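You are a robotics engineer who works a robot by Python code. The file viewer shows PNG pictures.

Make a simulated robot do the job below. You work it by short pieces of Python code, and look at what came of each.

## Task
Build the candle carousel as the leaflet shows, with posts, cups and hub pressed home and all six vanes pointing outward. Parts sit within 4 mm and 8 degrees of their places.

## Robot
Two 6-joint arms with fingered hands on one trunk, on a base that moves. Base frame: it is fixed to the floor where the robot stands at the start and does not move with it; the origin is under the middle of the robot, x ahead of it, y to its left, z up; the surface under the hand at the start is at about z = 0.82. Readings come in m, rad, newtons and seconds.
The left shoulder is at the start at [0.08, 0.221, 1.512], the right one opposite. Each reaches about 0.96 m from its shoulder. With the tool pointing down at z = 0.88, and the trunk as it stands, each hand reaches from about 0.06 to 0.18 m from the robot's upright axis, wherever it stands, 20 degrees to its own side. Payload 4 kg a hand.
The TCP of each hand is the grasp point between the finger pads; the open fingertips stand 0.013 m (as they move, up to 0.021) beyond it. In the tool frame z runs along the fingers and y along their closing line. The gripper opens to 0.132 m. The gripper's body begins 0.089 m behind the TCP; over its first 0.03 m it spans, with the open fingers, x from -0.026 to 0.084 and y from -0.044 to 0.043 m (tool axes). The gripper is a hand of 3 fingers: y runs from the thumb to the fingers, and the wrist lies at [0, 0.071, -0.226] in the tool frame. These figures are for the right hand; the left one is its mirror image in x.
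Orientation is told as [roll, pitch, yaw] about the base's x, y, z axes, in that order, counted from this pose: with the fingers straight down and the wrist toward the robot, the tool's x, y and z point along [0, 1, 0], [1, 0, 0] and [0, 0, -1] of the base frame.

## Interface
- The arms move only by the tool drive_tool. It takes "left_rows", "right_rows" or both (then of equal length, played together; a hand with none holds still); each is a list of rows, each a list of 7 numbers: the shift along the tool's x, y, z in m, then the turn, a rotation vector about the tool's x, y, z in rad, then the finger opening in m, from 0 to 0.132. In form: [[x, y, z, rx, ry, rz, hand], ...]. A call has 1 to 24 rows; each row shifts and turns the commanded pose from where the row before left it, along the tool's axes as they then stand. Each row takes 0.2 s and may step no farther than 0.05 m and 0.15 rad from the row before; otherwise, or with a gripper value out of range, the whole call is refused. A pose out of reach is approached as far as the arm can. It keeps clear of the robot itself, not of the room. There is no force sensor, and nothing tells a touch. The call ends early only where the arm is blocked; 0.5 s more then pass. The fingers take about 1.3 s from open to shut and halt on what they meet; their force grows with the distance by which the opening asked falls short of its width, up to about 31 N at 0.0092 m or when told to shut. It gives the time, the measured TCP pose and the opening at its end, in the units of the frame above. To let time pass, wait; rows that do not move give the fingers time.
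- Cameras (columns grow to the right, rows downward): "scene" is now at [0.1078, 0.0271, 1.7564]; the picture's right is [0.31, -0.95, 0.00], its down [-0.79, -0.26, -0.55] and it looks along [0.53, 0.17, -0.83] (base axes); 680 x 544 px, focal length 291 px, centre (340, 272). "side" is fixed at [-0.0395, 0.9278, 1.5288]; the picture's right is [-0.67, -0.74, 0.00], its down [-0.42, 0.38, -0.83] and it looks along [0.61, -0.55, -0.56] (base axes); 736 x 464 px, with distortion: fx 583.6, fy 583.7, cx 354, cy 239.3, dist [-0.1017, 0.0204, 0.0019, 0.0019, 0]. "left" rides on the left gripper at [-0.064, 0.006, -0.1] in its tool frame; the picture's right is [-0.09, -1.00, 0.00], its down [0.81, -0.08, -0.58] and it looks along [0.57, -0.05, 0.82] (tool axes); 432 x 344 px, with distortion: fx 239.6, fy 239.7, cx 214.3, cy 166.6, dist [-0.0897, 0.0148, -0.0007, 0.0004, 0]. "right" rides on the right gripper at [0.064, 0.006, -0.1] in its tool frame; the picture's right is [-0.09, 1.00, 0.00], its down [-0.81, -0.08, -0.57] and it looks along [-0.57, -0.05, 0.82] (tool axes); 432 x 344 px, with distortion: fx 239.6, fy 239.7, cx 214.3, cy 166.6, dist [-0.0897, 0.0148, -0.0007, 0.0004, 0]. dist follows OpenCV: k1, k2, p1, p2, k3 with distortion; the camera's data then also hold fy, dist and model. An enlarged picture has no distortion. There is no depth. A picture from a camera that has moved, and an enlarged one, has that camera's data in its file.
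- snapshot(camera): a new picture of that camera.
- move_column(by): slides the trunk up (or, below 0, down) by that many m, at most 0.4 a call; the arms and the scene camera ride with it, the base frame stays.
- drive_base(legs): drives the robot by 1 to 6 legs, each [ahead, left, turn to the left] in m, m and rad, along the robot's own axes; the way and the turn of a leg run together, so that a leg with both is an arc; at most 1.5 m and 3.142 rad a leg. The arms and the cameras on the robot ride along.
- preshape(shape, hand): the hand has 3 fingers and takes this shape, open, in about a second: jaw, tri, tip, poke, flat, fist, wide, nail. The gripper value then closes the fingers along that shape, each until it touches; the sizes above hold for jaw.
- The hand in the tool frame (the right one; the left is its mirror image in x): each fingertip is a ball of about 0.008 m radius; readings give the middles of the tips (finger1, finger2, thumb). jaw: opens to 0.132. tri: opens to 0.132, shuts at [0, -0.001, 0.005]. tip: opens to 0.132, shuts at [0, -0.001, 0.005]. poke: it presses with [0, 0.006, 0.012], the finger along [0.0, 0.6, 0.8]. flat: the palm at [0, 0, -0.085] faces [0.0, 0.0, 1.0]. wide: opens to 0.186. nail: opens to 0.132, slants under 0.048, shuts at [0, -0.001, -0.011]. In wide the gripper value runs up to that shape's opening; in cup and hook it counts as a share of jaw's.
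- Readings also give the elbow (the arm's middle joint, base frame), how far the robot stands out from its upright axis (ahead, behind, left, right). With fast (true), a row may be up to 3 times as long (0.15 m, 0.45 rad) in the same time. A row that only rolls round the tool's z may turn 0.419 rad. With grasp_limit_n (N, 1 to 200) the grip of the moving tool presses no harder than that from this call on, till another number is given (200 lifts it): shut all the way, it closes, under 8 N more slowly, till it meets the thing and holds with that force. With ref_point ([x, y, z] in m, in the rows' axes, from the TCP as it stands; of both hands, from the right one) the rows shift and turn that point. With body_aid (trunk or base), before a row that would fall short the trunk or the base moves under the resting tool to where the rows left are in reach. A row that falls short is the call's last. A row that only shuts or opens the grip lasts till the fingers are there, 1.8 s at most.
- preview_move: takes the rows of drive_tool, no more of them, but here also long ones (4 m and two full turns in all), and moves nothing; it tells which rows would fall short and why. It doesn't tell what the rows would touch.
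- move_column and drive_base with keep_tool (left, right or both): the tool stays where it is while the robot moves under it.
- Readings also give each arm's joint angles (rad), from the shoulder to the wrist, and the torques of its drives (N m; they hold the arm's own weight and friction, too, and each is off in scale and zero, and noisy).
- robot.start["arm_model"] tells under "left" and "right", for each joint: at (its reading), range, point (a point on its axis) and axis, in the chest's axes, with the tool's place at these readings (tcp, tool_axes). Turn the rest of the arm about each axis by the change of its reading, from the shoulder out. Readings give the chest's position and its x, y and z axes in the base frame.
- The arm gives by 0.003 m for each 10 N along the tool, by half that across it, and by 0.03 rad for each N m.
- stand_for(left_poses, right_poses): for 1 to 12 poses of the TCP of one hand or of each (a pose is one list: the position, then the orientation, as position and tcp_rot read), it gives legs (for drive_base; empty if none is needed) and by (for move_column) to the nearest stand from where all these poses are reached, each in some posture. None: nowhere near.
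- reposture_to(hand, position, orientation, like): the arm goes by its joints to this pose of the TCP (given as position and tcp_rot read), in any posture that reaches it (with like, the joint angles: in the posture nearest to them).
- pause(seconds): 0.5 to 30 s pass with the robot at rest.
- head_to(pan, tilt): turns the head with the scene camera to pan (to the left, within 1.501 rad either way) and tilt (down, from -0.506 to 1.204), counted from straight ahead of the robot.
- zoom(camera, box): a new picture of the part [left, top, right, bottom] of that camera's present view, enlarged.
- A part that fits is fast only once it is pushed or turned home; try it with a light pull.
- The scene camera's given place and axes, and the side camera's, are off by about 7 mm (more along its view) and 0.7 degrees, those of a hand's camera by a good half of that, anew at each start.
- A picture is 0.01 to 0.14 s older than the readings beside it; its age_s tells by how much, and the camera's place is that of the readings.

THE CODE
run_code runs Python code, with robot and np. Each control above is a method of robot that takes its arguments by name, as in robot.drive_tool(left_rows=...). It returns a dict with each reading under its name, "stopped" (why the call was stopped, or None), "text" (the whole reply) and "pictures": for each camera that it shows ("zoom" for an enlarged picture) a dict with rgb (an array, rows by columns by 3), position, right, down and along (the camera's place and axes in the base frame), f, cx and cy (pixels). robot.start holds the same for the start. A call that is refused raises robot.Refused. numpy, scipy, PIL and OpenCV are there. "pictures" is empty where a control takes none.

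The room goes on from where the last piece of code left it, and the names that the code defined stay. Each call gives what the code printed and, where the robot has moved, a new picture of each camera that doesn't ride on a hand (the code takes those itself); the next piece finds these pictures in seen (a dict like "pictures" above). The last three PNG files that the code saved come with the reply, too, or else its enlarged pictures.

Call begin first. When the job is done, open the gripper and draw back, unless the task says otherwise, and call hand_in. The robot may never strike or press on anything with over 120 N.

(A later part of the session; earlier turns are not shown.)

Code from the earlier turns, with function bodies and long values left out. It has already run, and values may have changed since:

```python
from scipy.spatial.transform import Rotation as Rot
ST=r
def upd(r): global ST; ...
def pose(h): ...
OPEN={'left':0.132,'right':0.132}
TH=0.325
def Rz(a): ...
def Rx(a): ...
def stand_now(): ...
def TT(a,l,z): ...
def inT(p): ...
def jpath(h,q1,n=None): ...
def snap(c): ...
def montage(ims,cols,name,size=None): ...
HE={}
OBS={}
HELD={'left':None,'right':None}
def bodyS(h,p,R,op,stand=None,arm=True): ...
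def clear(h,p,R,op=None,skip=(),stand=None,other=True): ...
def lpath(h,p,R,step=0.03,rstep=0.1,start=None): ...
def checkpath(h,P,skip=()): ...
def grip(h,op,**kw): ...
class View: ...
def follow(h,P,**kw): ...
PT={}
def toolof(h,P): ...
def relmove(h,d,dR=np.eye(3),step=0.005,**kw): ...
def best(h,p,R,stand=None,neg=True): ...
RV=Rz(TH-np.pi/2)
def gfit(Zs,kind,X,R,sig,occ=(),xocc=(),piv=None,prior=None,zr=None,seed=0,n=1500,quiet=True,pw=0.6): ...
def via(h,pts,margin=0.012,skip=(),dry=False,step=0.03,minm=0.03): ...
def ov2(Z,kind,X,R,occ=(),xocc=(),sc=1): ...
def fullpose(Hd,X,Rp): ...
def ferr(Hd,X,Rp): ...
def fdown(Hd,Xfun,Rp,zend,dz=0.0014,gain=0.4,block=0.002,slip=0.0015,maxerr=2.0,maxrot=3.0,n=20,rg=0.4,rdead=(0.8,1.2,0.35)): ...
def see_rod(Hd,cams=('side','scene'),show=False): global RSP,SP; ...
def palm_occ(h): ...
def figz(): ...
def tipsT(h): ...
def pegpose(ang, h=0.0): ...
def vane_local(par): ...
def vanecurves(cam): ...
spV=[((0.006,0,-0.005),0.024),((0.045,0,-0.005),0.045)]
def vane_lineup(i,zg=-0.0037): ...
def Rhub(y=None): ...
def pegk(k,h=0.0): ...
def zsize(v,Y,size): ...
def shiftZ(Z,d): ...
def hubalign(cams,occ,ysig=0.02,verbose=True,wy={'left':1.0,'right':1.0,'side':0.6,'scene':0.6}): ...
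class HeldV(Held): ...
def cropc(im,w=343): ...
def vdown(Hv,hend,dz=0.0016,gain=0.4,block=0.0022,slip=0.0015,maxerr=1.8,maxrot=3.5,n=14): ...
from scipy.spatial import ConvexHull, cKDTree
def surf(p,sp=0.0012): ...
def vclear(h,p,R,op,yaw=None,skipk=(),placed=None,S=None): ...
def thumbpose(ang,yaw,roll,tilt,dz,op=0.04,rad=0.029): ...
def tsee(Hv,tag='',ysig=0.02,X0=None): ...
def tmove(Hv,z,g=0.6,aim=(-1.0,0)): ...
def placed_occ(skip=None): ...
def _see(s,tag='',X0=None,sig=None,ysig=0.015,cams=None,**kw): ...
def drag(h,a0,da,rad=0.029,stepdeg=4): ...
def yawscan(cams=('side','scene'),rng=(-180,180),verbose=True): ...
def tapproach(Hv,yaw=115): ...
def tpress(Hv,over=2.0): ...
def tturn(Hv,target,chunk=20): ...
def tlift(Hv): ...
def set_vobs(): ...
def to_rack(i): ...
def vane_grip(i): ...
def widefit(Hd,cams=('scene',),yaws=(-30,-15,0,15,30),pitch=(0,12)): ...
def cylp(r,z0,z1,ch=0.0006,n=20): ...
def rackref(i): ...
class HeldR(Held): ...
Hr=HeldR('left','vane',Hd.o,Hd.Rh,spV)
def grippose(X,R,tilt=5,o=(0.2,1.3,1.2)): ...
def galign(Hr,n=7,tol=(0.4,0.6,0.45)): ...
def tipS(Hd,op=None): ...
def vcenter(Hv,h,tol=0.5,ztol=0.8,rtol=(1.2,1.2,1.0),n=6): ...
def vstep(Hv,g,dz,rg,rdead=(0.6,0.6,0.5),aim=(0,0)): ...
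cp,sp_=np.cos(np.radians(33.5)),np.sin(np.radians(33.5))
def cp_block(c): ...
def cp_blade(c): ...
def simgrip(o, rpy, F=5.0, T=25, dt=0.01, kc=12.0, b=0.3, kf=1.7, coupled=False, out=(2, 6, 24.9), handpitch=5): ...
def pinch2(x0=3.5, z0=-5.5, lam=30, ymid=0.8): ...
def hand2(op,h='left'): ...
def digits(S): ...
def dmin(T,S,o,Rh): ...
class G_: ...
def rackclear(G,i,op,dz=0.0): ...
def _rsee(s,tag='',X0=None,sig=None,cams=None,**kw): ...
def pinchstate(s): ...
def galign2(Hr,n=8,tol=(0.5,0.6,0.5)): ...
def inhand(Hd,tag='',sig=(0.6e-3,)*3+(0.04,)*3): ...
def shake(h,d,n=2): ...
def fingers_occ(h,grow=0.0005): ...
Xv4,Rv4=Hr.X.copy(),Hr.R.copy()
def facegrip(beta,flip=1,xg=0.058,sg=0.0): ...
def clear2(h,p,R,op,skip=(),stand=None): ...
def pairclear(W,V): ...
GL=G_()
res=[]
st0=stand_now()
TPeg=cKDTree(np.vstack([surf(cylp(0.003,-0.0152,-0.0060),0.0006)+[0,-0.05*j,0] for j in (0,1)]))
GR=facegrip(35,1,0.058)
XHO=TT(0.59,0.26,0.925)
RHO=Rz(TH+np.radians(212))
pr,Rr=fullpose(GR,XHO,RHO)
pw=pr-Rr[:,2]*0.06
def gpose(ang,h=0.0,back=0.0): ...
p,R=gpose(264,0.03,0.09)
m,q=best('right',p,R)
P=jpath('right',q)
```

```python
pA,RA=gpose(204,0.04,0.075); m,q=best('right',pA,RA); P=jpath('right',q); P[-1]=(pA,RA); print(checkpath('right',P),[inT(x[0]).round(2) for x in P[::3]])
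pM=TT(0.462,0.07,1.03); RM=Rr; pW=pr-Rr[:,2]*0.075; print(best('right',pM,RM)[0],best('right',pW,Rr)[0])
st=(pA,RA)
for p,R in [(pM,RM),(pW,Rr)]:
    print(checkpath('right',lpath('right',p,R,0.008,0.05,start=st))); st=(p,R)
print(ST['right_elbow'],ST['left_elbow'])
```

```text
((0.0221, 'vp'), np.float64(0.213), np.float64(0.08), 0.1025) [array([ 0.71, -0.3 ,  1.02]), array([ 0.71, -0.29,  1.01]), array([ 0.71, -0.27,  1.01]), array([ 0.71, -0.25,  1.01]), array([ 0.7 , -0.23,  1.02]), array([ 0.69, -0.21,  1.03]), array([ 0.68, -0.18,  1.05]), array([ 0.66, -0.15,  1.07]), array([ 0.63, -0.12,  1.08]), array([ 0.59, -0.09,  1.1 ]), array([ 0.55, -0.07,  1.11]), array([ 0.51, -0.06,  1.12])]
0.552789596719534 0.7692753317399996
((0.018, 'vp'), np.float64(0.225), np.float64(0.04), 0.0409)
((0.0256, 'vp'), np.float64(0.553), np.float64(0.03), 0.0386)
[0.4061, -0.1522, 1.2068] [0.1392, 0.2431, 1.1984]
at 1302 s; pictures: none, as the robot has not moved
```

```python
relmove('right',[0,0,0.03],step=0.015)
pA,RA=gpose(204,0.045,0.085); m,q=best('right',pA,RA); P=jpath('right',q); P[-1]=(pA,RA); c=checkpath('right',P); print(c); assert c[0][0]>0.015 and c[1]>0.1; follow('right',P)
pM=TT(0.452,0.07,1.035); via('right',[(pM,RM),(pW,Rr)],margin=0.015)
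G2=G_(); G2.o,G2.Rh=pinch2(3.0,-4.5,5); Rpre=Rx(np.radians(5)); c_=np.array([0.003,0,-0.0045]); G2.o=G2.o+G2.Rh@(c_-Rpre.T@c_); G2.Rh=G2.Rh@Rpre.T; PTG=np.array([3.0,0,-4.5])
grip('left',0.016,grasp_limit_n=200); p,R=fullpose(G2,Xv4+[0,0,0.03],Rv4); via('left',[(p,R)],margin=0.008)
Hr.cams=('side','scene'); Hr.see('over',X0=(Xv4,Rv4),sig=(0.5e-3,)*3+(0.01,)*3); HELD['left']=None
montage(Hr.hpics()+Hr.pics(),4,'a.png')
```

```text
((0.0345, 'vp'), np.float64(0.181), np.float64(0.08), 0.1025)
   leg [0.452 0.07  1.035] (0.0269, 'vp') 0.191 0.04
   leg [0.5056 0.1625 0.946 ] (0.026, 'vp') 0.529 0.03
   leg [0.5835 0.3285 0.8759] (0.0307, 'v3#n') 0.329 0.06
    left:[0.9 0.3 0.4]/0.67/[204] side:[ 0.2 -0.5 -0.1]/0.69/[432] scene:[0.9 0.5 0.4]/0.69/[240]
over    t=1316.5 mouth [  9.7 -12.2   1. ] rot [-4.7  2.4 10.4] | pinch [ 1.9 -1.4 24.8] [ 0.1  0.1 -0. ] op 0.0159 sc 0.69
at 1316 s; pictures: scene, side, a.png
```

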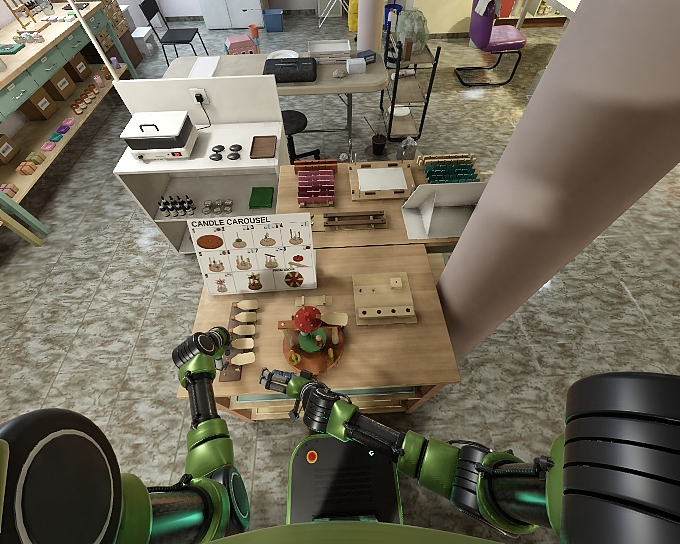

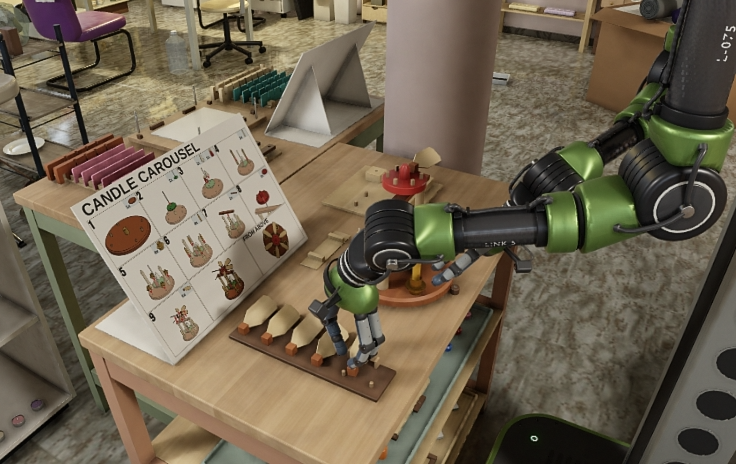

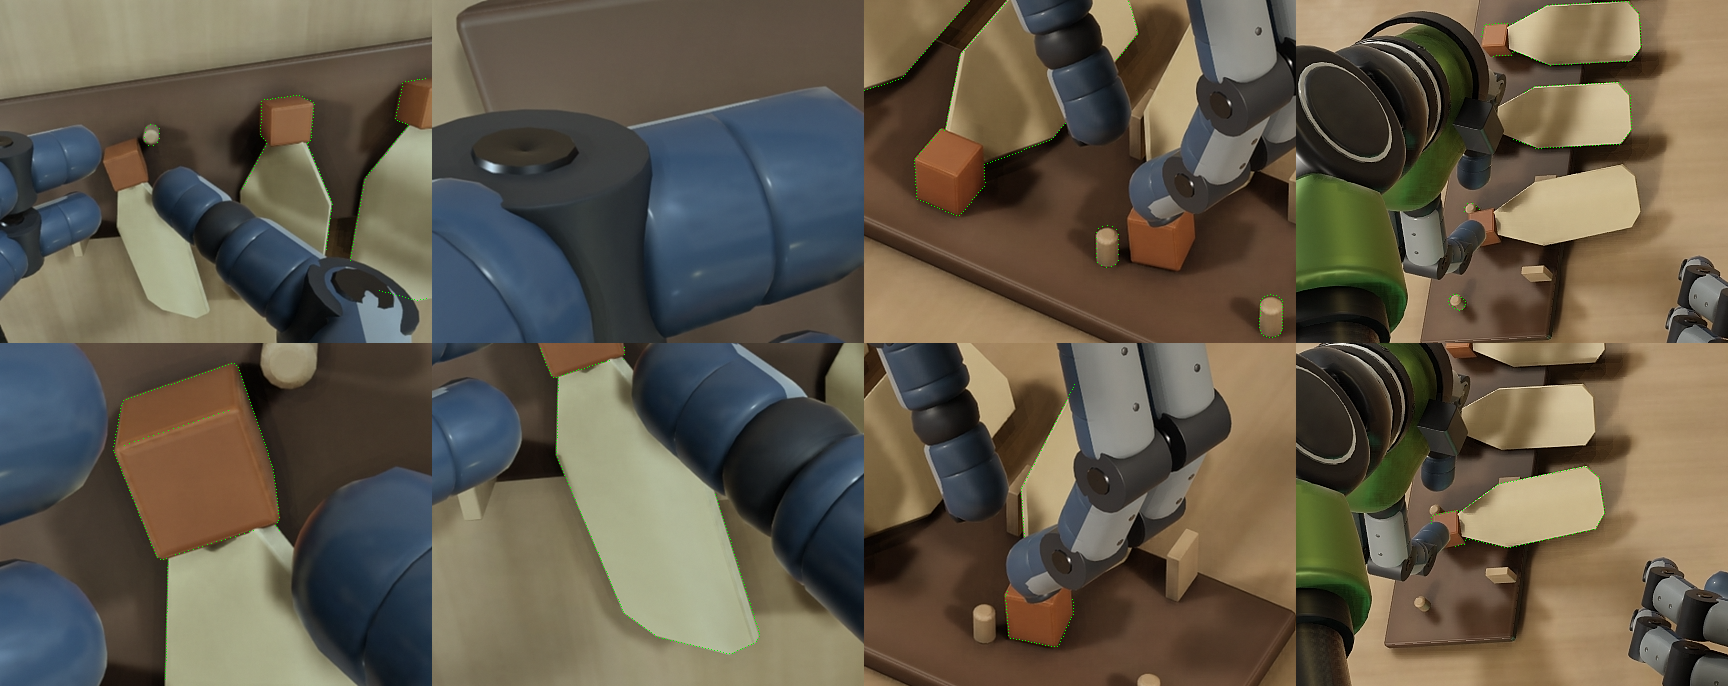

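```python
def galign2(Hr,n=8,tol=(0.55,0.7,0.55)):
    h=Hr.h
    for k in range(n+1):
        ps,w=pinchstate(Hr); e=ps-PTG
        if (np.abs(e)<np.array(tol)).all() and np.abs(w).max()<1.5: return True
        if k==n: break
        p,R=fullpose(G2,Hr.X,Hr.R); wv=Rot.from_matrix(R@Hr.Rm.T).as_rotvec(); dR=Rot.from_rotvec(wv*0.7*(np.abs(w).max()>1.0)).as_matrix()
        d=-e*(0.8 if np.hypot(*e[:2])>2 else 0.55); d[2]=-(e[2]-7) if e[2]>12 else -e[2]*(0.75 if e[2]>2 else 0.55)
        relmove(h,Hr.R@d/1000,dR,step=0.004); Hr.see('align',X0=(Hr.X,Hr.R),sig=(0.4e-3,)*3+(0.008,)*3); HELD[h]=None
    return (np.abs(e)<np.array(tol)*1.5).all()
def pick2(Hr):
    ok=galign2(Hr)
    if not ok: print('not aligned'); return False
    z0=Hr.X[2]; grip('left',0.005,grasp_limit_n=6); upd(robot.pause(seconds=1.5)); w=inhand(Hr,'closed',sig=(0.8e-3,)*3+(0.06,)*3)
    if np.abs(w).max()>9 or gfit.score<0.5: return False
    for k in [k for k in OBS if k.startswith(f'v{Hr.i}#')]: OBS.pop(k)
    for dz in (0.006,0.008):
        relmove('left',[0,0,dz],step=0.0015); w1=inhand(Hr,'lift',sig=(0.8e-3,)*3+(0.06,)*3); print('      risen %.1f'%((Hr.X[2]-z0)*1000))
        if np.abs(w1).max()>12 or gfit.score<0.5: return False
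    return True
ok=pick2(Hr); print(ok)
montage(Hr.pics(),3,'a.png')
```

```text
left:[-0.2 -0.1  0.2]/0.66/[198] side:[ 0.3 -0.4 -0. ]/0.69/[384] scene:[0.9 0.7 0.5]/0.69/[231]
align   t=1318.0 mouth [  9.7 -11.9   0.6] rot [-5.   2.3 10.2] | pinch [ 3.2 -0.4  2.1] [-0.2  0.2 -0.2] op 0.0159 sc 0.69
    left:[ 0.1 -0.2  0.8]/0.68/[199] side:[ 0.3 -0.4 -0.1]/0.69/[371] scene:[1.  0.7 0.5]/0.69/[230]
align   t=1318.7 mouth [  9.7 -11.9   0.7] rot [-5.1  2.4 10.2] | pinch [ 2.9  0.  -1.8] [-0.3  0.1 -0.2] op 0.0159 sc 0.70
    left:[ 0.3 -0.5  0.6]/0.67/[197] side:[ 0.2 -0.5 -0.1]/0.68/[362] scene:[0.9 0.5 0.4]/0.69/[229]
align   t=1319.2 mouth [  9.6 -11.9   1. ] rot [-4.8  2.5 10.1] | pinch [ 2.5  0.1 -4.3] [-0.1  0.2 -0.3] op 0.0159 sc 0.70
closed  t=1321.9 pinch [ 3.3  0.7 -4.8] roll/pitch/yaw [ 6.3 -1.4  2.1] op 0.0082 sc 0.66
lift    t=1322.8 pinch [ 3.2  0.5 -4.6] roll/pitch/yaw [5.8 0.4 2.6] op 0.0081 sc 0.68
      risen 3.7
lift    t=1324.3 pinch [ 2.9  0.6 -4.3] roll/pitch/yaw [6.1 0.4 2.6] op 0.0081 sc 0.65
      risen 12.1
True
at 1324 s; pictures: scene, side, a.png
```

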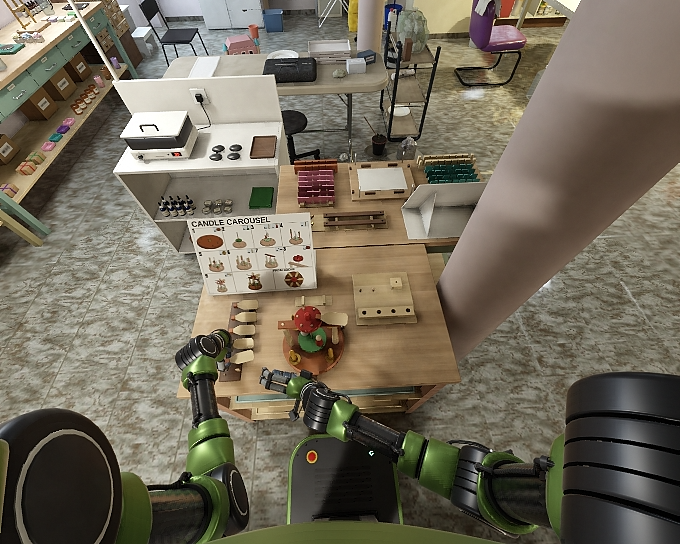

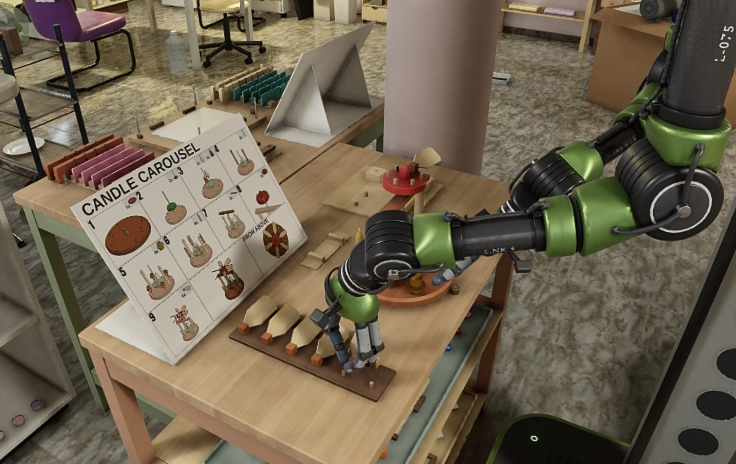

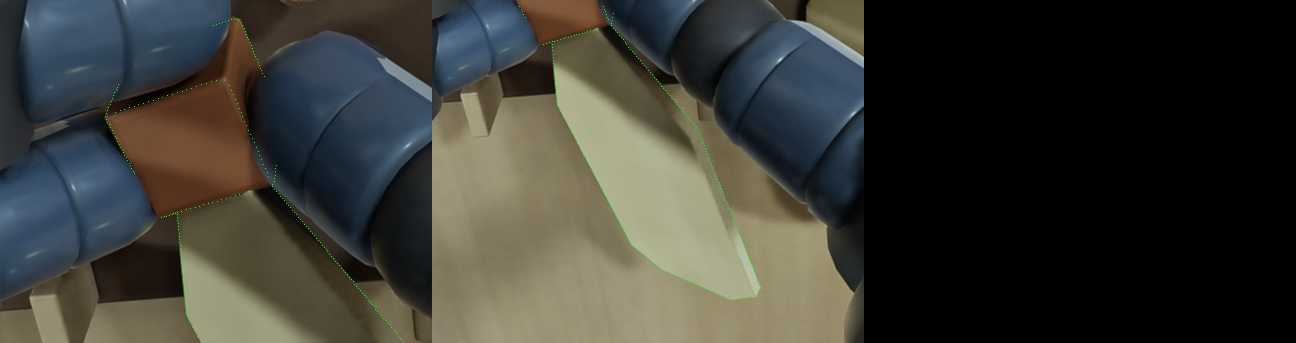

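```python
def smooth(h,p,R,v=0.005,wv=0.05,margin=0.004,skip=(),check=True):
    p0,Ra=pose(h); d=np.array(p)-p0; w=Rot.from_matrix(Ra.T@R).as_rotvec(); n=int(np.clip(np.ceil(max(np.linalg.norm(d)/v,np.linalg.norm(w)/wv)*1.5),3,24))
    if check:
        c,m,dq,c0=checkpath(h,lpath(h,p,R,0.008,0.05),skip)
        if c[0]<min(margin,c0-0.0005) or m<0.03 or dq>0.3: raise Exception(f'unsafe {c} {m} {dq}')
    s=0.5-0.5*np.cos(np.linspace(0,np.pi,n+1)); rows=[]
    for a,b in zip(s[:-1],s[1:]): Rk=Ra@Rot.from_rotvec(w*a).as_matrix(); rows.append(list(map(float,np.r_[Rk.T@d*(b-a),w*(b-a),OPEN[h]])))
    r=upd(robot.drive_tool(**{h+'_rows':rows})); e=np.linalg.norm(pose(h)[0]-p)
    if r.get('stopped') or e>0.01: raise Exception(f'fell short {e} '+str(r.get('stopped')))
def to_handover(Hr,nseg=2):
    w0=pinchstate(Hr)[1]; X0,R0_=Hr.X.copy(),Hr.R.copy(); X1=X0.copy(); X1[2]=0.885; wv=Rot.from_matrix(R0_.T@RHO).as_rotvec(); W=[(X1,R0_)]+[(X1+(XHO-X1)*s,R0_@Rot.from_rotvec(wv*s).as_matrix()) for s in np.linspace(0,1,nseg+1)[1:]]
    for X,R in W:
        smooth('left',*fullpose(Hr,X,R),skip=('vrack',)); w=inhand(Hr,'carry',sig=(0.8e-3,)*3+(0.06,)*3)
        if np.abs(w-w0).max()>12 or gfit.score<0.5: return False
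    return True
ok=to_handover(Hr); print(ok,inT(Hr.X))
montage(Hr.pics()+[snap('right')['rgb']],3,'a.png')
```

```text
carry   t=1326.5 pinch [ 3.2  0.5 -4.6] roll/pitch/yaw [6.  0.8 2.5] op 0.0081 sc 0.62
carry   t=1330.6 pinch [ 2.4  1.  -3.6] roll/pitch/yaw [5.9 0.5 2.8] op 0.0081 sc 0.63
carry   t=1334.6 pinch [ 2.6  1.  -3.6] roll/pitch/yaw [6.2 0.6 2.8] op 0.0081 sc 0.64
True [0.5883 0.2601 0.9251]
at 1335 s; pictures: scene, side, a.png
```

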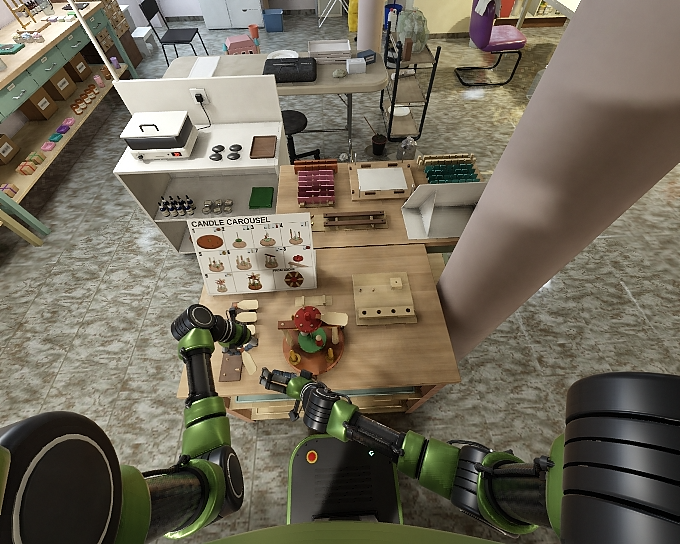

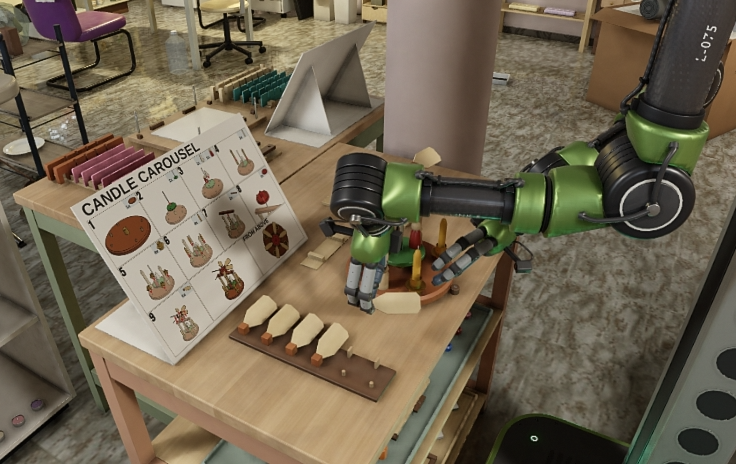

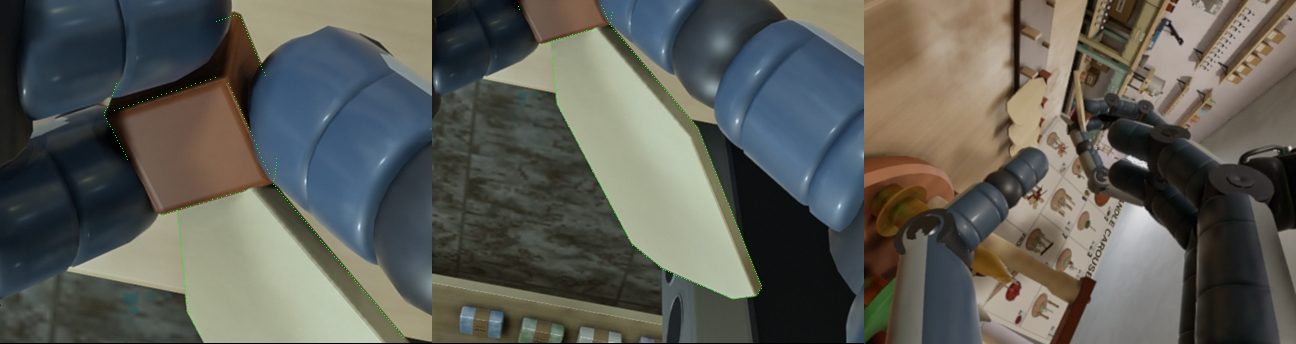

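```python
def blade_state(o,Rh):  # pinch centre in blade coordinates (x, s, n) mm ; attitude error deg
    q=Rh.T@(np.array([0,-0.0003,0.0047])-o)-[0,0,-0.0045]; return (np.array([q[0],q[1]*cp+q[2]*sp_,-q[1]*sp_+q[2]*cp])*1000).round(1),np.degrees(Rot.from_matrix(GR.Rh.T@Rh).as_rotvec()).round(1)
def hosee(Hg,tag='',cams=('left','side','scene'),sig=(0.8e-3,)*3+(0.025,)*3):
    X,R=Hg.Xw,Hg.Rw; fo=fingers_occ('left')+fingers_occ('right'); po=palm_occ('left')+palm_occ('right'); Zs=[]
    for c in cams:
        v=View(c)
        for d,s in (spV if c in HE else [((0.035,0,-0.005),0.06)]): Zs.append(zsize(v,X+R@np.array(d),s))
    X,R=gfit(Zs,'vane',X,R,sig,occ=fo,xocc=po,piv=(0.02,0,-0.005),n=1000); s1=gfit.score; Hg.Xw,Hg.Rw=X,R; Hg.p1=[cropc(ov2(Z,'vane',X,R,fo,po)) for Z in Zs]
    v=View('right'); t,Rm=toolof('right',v.P); Zr=[zsize(v,X+R@[0.005,0,-0.005],0.025),zsize(v,X+R@[0.055,0,-0.005],0.04)]
    X2,R2=gfit(Zr,'vane',X,R,(1.2e-3,)*3+(0.006,)*3,occ=fo,piv=(0.04,0,-0.005),n=1000); Hg.p1+=[ov2(Z,'vane',X2,R2,fo) for Z in Zr]
    Hg.X,Hg.R,Hg.t,Hg.Rm=X2,R2,t,Rm; Hg.o,Hg.Rh=Rm.T@(X2-t),Rm.T@R2; Hg.sc=(s1,gfit.score)
    print(f'{tag:7s} t={ST["time_s"]} vane',inT(X),'right-cam shift',(inT(X2-X)*1000).round(1),'| x,s,n',*blade_state(Hg.o,Hg.Rh),'op',ST['right_opening'],'sc %.2f %.2f'%Hg.sc)
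def ho_approach(Hg):
    hosee(Hg,'far')
    for back in (0.035,0.0,0.0,0.0,0.0,0.0):
        b,w=blade_state(Hg.o,Hg.Rh)
        if back==0 and np.hypot(b[0]-58,b[1])<1.5 and abs(b[2])<0.6 and np.abs(w).max()<1.2: return True
        if min(Hg.sc)<0.45: return False
        p,R=fullpose(GR,Hg.X,Hg.R); p=p-R[:,2]*back; d=p-Hg.t; g=1.0 if np.linalg.norm(d)>0.004 else 0.6; wv=Rot.from_matrix(R@Hg.Rm.T).as_rotvec()
        relmove('right',d*g,Rot.from_rotvec(wv*g*(np.abs(w).max()>0.8)).as_matrix(),step=0.005); hosee(Hg,'in')
    b,w=blade_state(Hg.o,Hg.Rh); return np.hypot(b[0]-58,b[1])<2.5 and abs(b[2])<1.0
Hg=HeldV('right','vane',GR.o,GR.Rh,spV); Hg.Xw,Hg.Rw=Hr.X.copy(),Hr.R.copy()
ok=ho_approach(Hg); print(ok); montage(Hg.p1,3,'a.png')
```

```text
far     t=1334.6 vane [0.5894 0.2599 0.9268] right-cam shift [-1.6  0.3 -0.7] | x,s,n [116.9  45.3  -0.9] [-0.4  1.1  0. ] op 0.0306 sc 0.65 0.67
in      t=1337.1 vane [0.5892 0.2603 0.9273] right-cam shift [-1.6  0.7 -2. ] | x,s,n [89.5 20.3  0.5] [ 0.4  0.2 -0.1] op 0.0306 sc 0.64 0.65
in      t=1339.1 vane [0.5895 0.2603 0.9272] right-cam shift [-2.5  0.4 -1.6] | x,s,n [57.   0.6 -1.2] [0.3 0.2 0.2] op 0.0306 sc 0.64 0.67
in      t=1339.6 vane [0.5896 0.2602 0.9263] right-cam shift [-2.8  0.9 -1.3] | x,s,n [56.7 -0.3 -0.6] [1.4 0.  0.3] op 0.0306 sc 0.64 0.67
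in      t=1340.2 vane [0.5898 0.2601 0.9266] right-cam shift [-2.4  0.4 -1.1] | x,s,n [58.3  0.3 -0.4] [-0.4  0.1 -0.3] op 0.0306 sc 0.64 0.67
True
at 1340 s; pictures: scene, side, a.png
```

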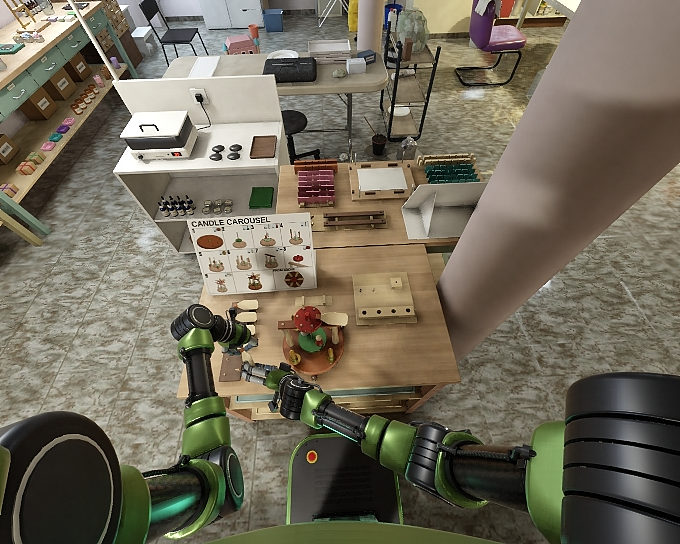

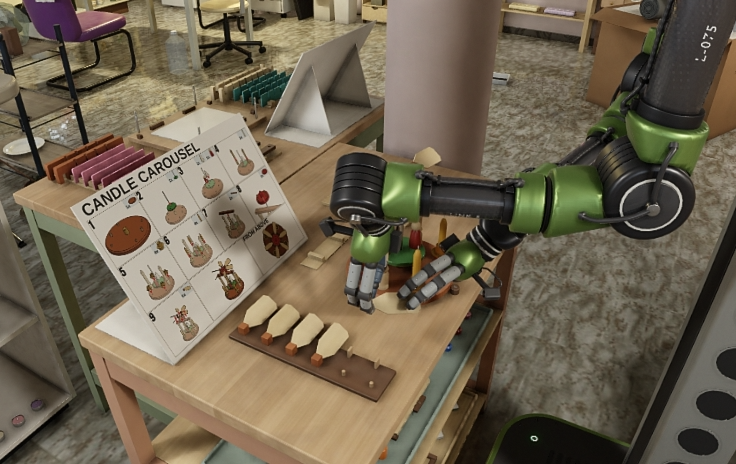

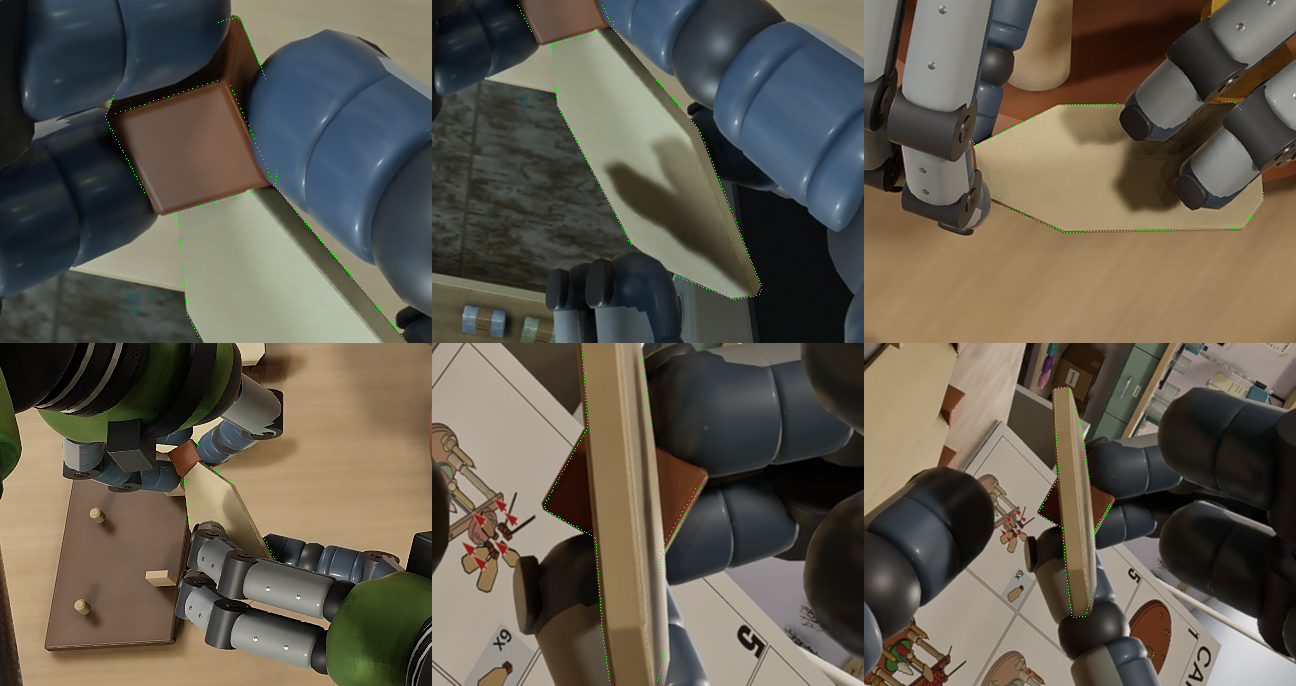

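```python
grip('right',0.008,grasp_limit_n=10); hosee(Hg,'near'); b,w=blade_state(Hg.o,Hg.Rh); ims=Hg.p1[2:]
if abs(b[2])<1.2:
    grip('right',0.0,grasp_limit_n=10); upd(robot.pause(seconds=1.0)); hosee(Hg,'closed'); ims+=Hg.p1[2:]; print(ST['right_fingertips'])
montage(ims,4,'a.png')
```

```text
near    t=1341.9 vane [0.5896 0.2603 0.9261] right-cam shift [-2.1  0.2 -0.8] | x,s,n [58.6  0.4 -0.1] [-0.3  0.2 -0.4] op 0.0083 sc 0.65 0.67
closed  t=1343.9 vane [0.5895 0.26   0.926 ] right-cam shift [-0.6  0.4 -0.7] | x,s,n [59.6 -0.1 -0.5] [ 0.2 -0.4 -1. ] op 0.0 sc 0.64 0.67
[[0.012, 0.008, 0.0048], [-0.0119, 0.0078, 0.0044], [0.0004, -0.0083, 0.0039]]
at 1344 s; pictures: scene, side, a.png
```

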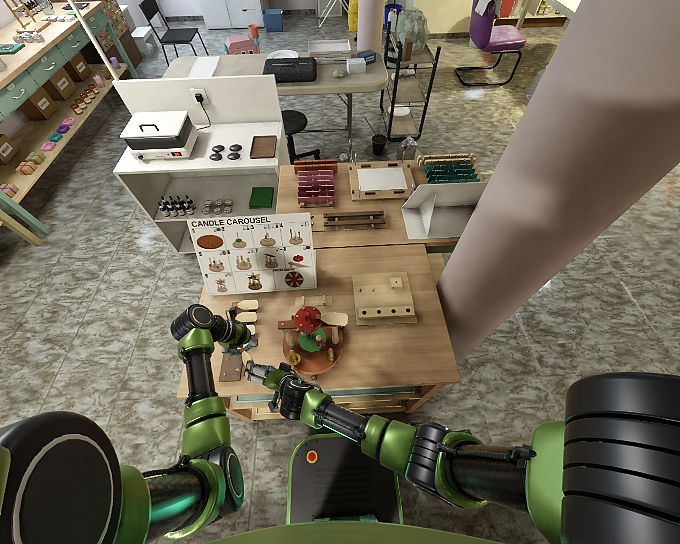

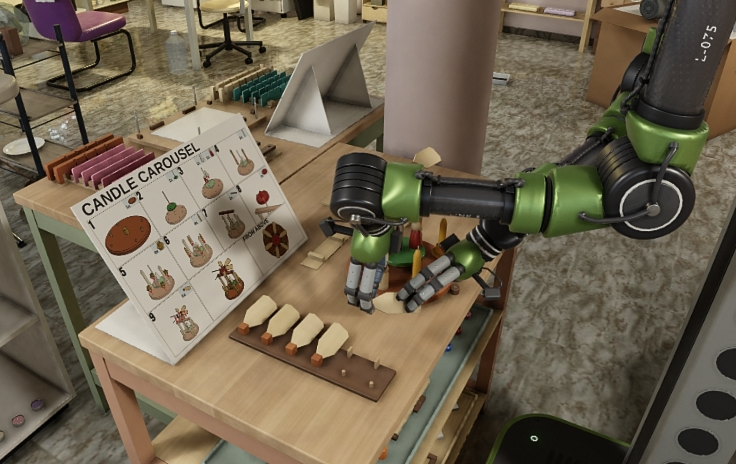

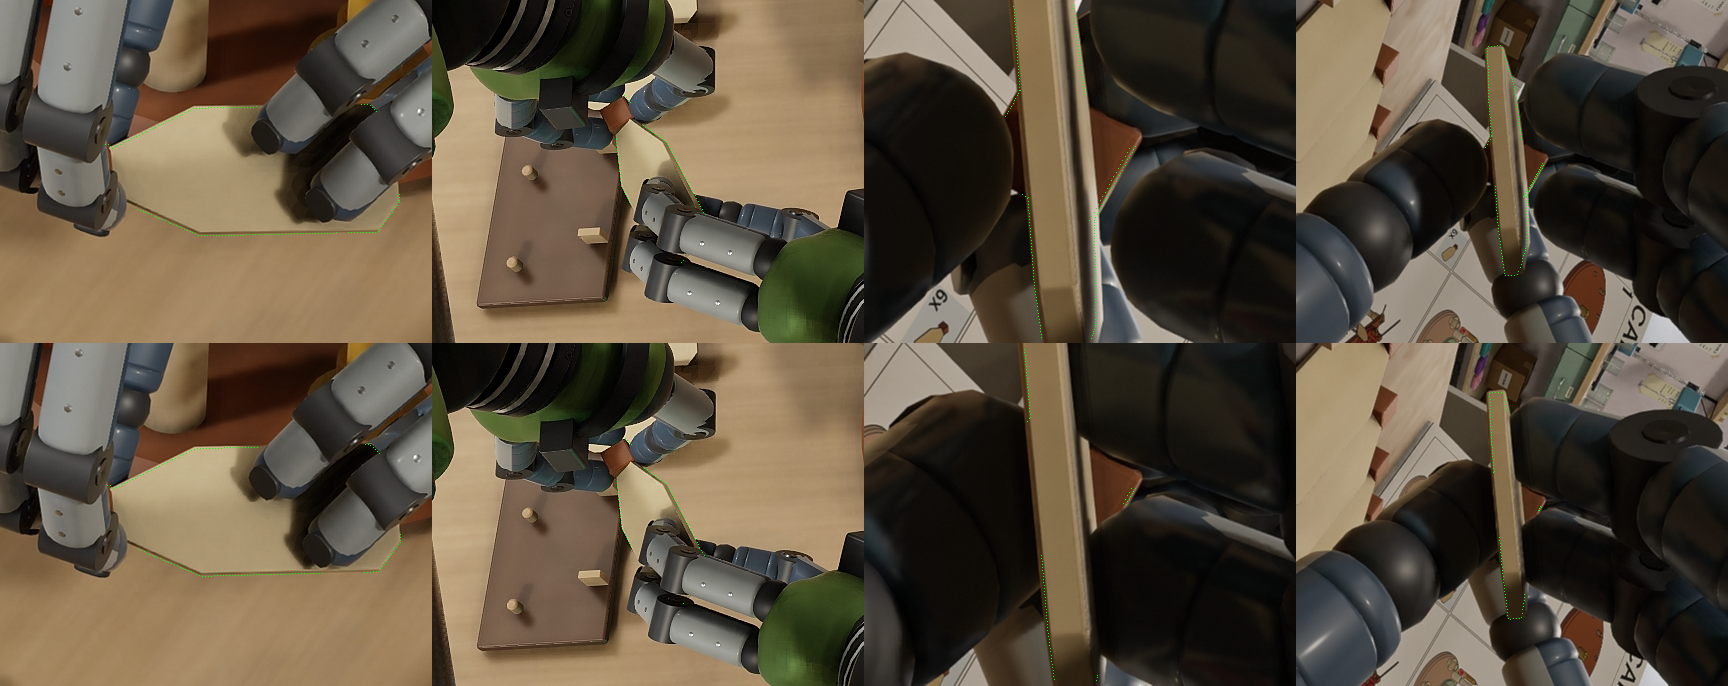

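```python
grip('left',0.02,grasp_limit_n=200); HELD['left']=None; upd(robot.pause(seconds=0.5)); hosee(Hg,'taken')
b,w=blade_state(Hg.o,Hg.Rh)
if min(Hg.sc)>0.5 and np.abs(w).max()<5:
    relmove('left',[0,0,0.04],step=0.008); hosee(Hg,'alone',cams=('left','side','scene')); Hg.register()
montage(Hg.p1,3,'a.png')
for a in (203,233,263):
    p,R=fullpose(Hg,*pegpose(a,0.0)); S=hand2(0.012,'right'); print(a,round(float(best('right',p,R)[0]),2),[(float(x),k) for x,k in vclear('right',p,R,0,yaw=a-180,placed={4:0,2:0},S=S)],clear('right',p,R,0.012,skip=('vp','hub'))[:2])
```

```text
taken   t=1345.7 vane [0.5898 0.2596 0.9251] right-cam shift [-1.5  0.4 -0.9] | x,s,n [58.8  0.2 -0.6] [ 1.3 -1.4 -1.4] op 0.0 sc 0.67 0.64
alone   t=1347.2 vane [0.5896 0.2591 0.9258] right-cam shift [-1.2  0.5 -1.3] | x,s,n [58.8 -0.  -0.5] [ 0.4 -1.2 -1.5] op 0.0 sc 0.67 0.63
203 0.52 [(40.8, 'hub'), (49.8, 4), (51.7, 2)] [(0.0206, 'rotor#s5'), (0.034, 'xbar')]
233 0.5 [(40.8, 'hub'), (49.8, 4), (51.7, 2)] [(0.0206, 'rotor#s5'), (0.0277, 'xbar')]
263 0.47 [(40.8, 'hub'), (49.8, 4), (51.7, 2)] [(0.0155, 'xbar'), (0.0193, 'post1#1')]
at 1347 s; pictures: scene, side, a.png
```

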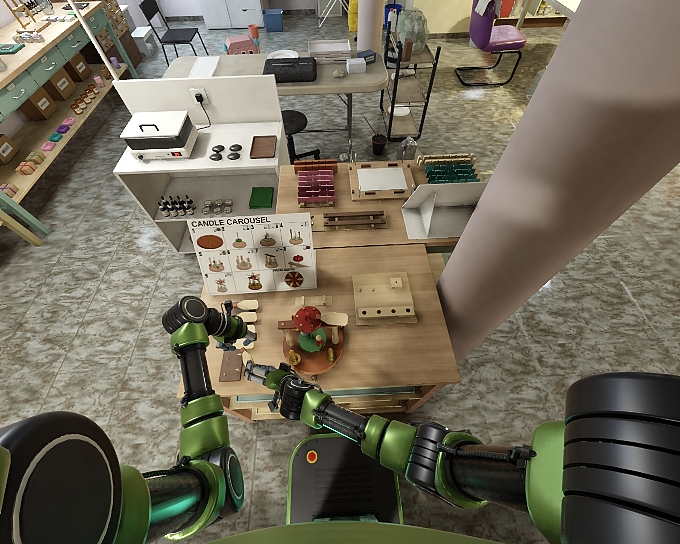

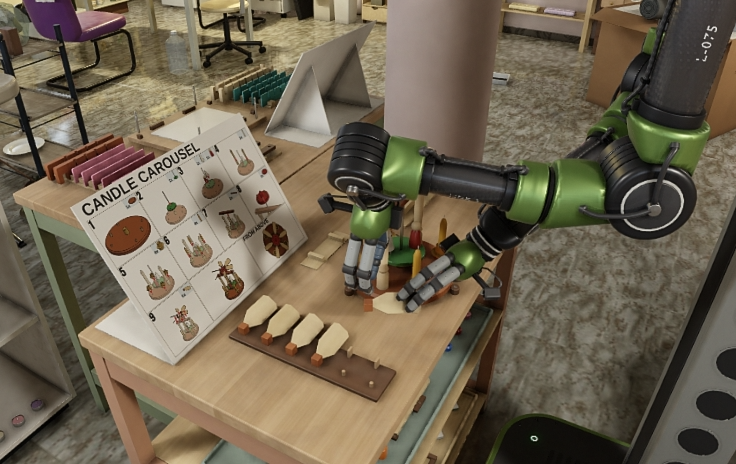

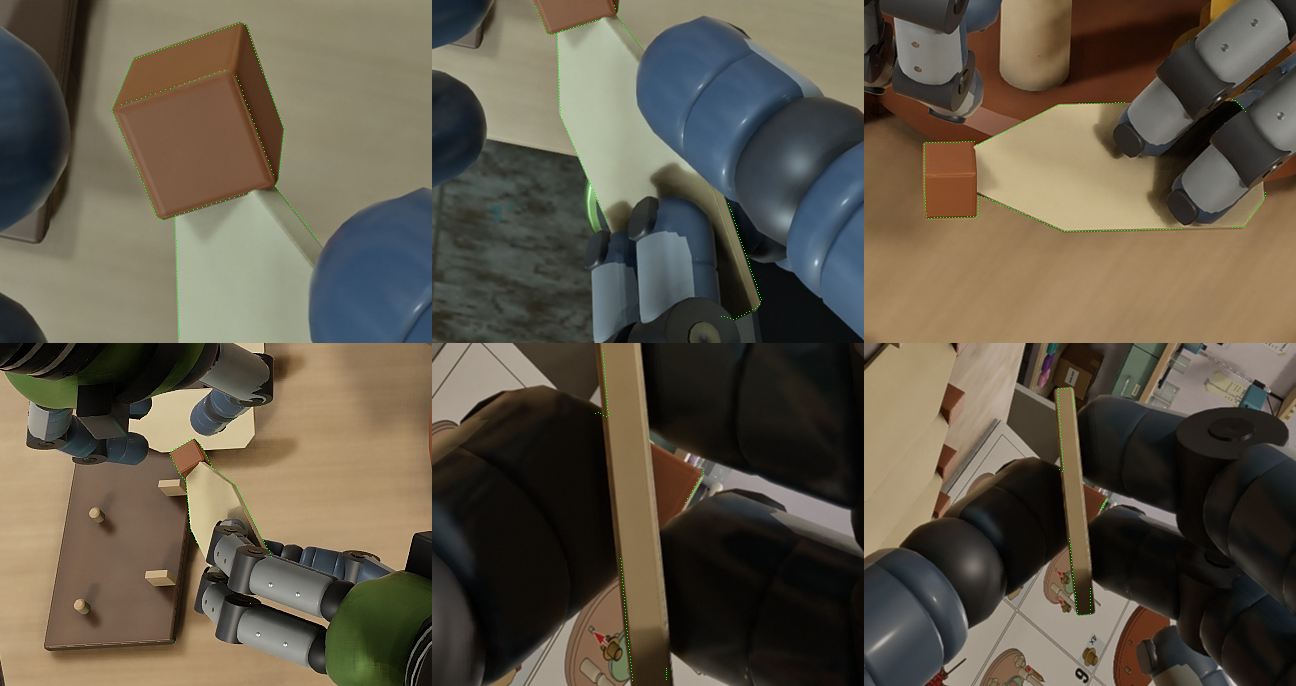

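```python
G2=G_(); G2.o,G2.Rh=pinch2(1.5,-5.0,3); PTG=np.array([1.5,0,-5.0])
def left_hover(i,first=True):
    p,R=fullpose(G2,PT[f'v{i}']+[0,0,0.03],RV); t,Rm=pose('left'); a=inT(p)[0]
    via('left',[(TT(max(0.62,a-0.05),0.33,0.96),R),(p,R)],margin=0.008)
left_hover(3)
def right_to_hub(Hg,k,dry=False):
    Xp,Rp=pegk(k); R0_=Hg.R; pts=[fullpose(Hg,TT(0.565,0.235,0.98),R0_),fullpose(Hg,TT(0.555,0.215,1.11),R0_),fullpose(Hg,Xp+[0,0,0.06],Rp)]
    via('right',pts,margin=0.008,dry=dry,step=0.015)
right_to_hub(Hg,3,dry=True)
```

```text
leg [0.62 0.33 0.96] (0.0281, 'otherarm') 0.227 0.04
   leg [0.6451 0.3399 0.8746] (0.0134, 'v3#f') 0.537 0.03
   leg [0.5125 0.2008 0.977 ] (0.0149, 'vp') 0.23 0.04
   leg [0.5025 0.1808 1.107 ] (0.0107, 'vp') 0.559 0.03
   leg [0.5474 0.0078 1.1082] (0.0125, 'vp') 0.342 0.03
at 1351 s; pictures: scene, side
```

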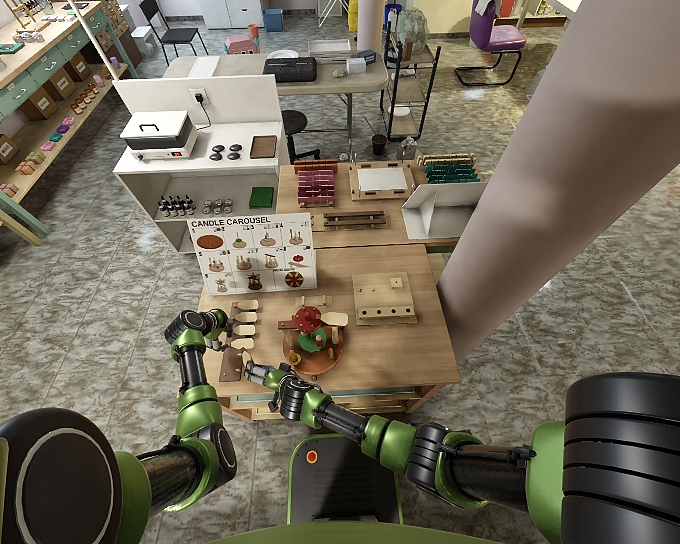

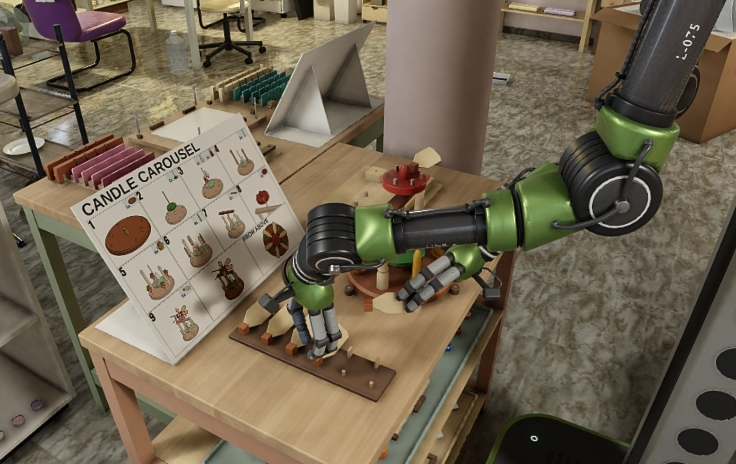

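```python
def right_to_hub(Hg,k):
    Xp,Rp=pegk(k); R0_=Hg.R; pts=[fullpose(Hg,TT(0.555,0.245,0.98),R0_),fullpose(Hg,TT(0.545,0.23,1.115),R0_),fullpose(Hg,Xp+[0,0,0.065],Rp)]
    via('right',pts,margin=0.008,dry=True); 
    for p,R in pts: smooth('right',p,R,v=0.014,margin=0.008)
    Hg.k=k; Hg.cams=('side','scene'); Hg.sig=(1.5e-3,)*3+(0.025,)*3; Hg.see('high')
    if gfit.score<0.5: return False
    vstep(Hg,(0.9,0.9),-(Hg.rel()[0][2]-26)/1000,0.9); Hg.sig=(1.0e-3,)*3+(0.02,)*3; Hg.see('hover'); return gfit.score>0.5
def vstep(Hv,g,dz,rg,rdead=(0.6,0.6,0.5),aim=(0,0)):
    e,w=Hv.rel(); Rp=Hv.tgt()[1]; w=np.where(np.abs(w)<np.array(rdead),0,w); dR=Rot.from_rotvec(Rp@np.radians(-w*rg)).as_matrix(); m=Hv.X+Hv.R@[0,0,-0.015]
    d=Rp@np.array([-(e[0]-aim[0])*g[0]/1000,-(e[1]-aim[1])*g[1]/1000,dz])+dR@(Hv.t-m)-(Hv.t-m); relmove(Hv.h,d,dR,step=0.002 if np.linalg.norm(d)<0.012 else 0.005)
print(right_to_hub(Hg,3))
montage(Hg.hpics()+Hg.pics(),4,'a.png')
```

```text
leg [0.5025 0.2108 0.977 ] (0.0261, 'vp') 0.23 0.04
   leg [0.4925 0.1958 1.112 ] (0.0235, 'vp') 0.526 0.03
   leg [0.5474 0.0078 1.1132] (0.0176, 'vp') 0.328 0.03
   hub yaw 23.2 right:23.2/[-0.3  0.3  2.1]/0.63/405 side:23.2/[-2.9  4.5  1.6]/0.62/455 scene:23.2/[-2.2  1.1  1.1]/0.66/290
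high    t=1361.0 mouth rad/tan/up [-0.3  0.  64.6] rot [-0.  -0.4 -0.2] | in hand [-36.2   1.2  51.6] [-0.465  0.834 -0.295] op 0.0 sc 0.68
   hub yaw 23.2 right:23.4/[-0.5  1.9  1. ]/0.63/288 side:23.1/[-2.7  4.1  1.3]/0.63/455 scene:23.1/[-2.3  1.2  1. ]/0.65/314
hover   t=1363.0 mouth rad/tan/up [-0.1 -0.5 26.1] rot [-0.2 -0.4 -0.1] | in hand [-36.2   1.3  51.8] [-0.467  0.833 -0.296] op 0.0 sc 0.65
True
at 1363 s; pictures: scene, side, a.png
```

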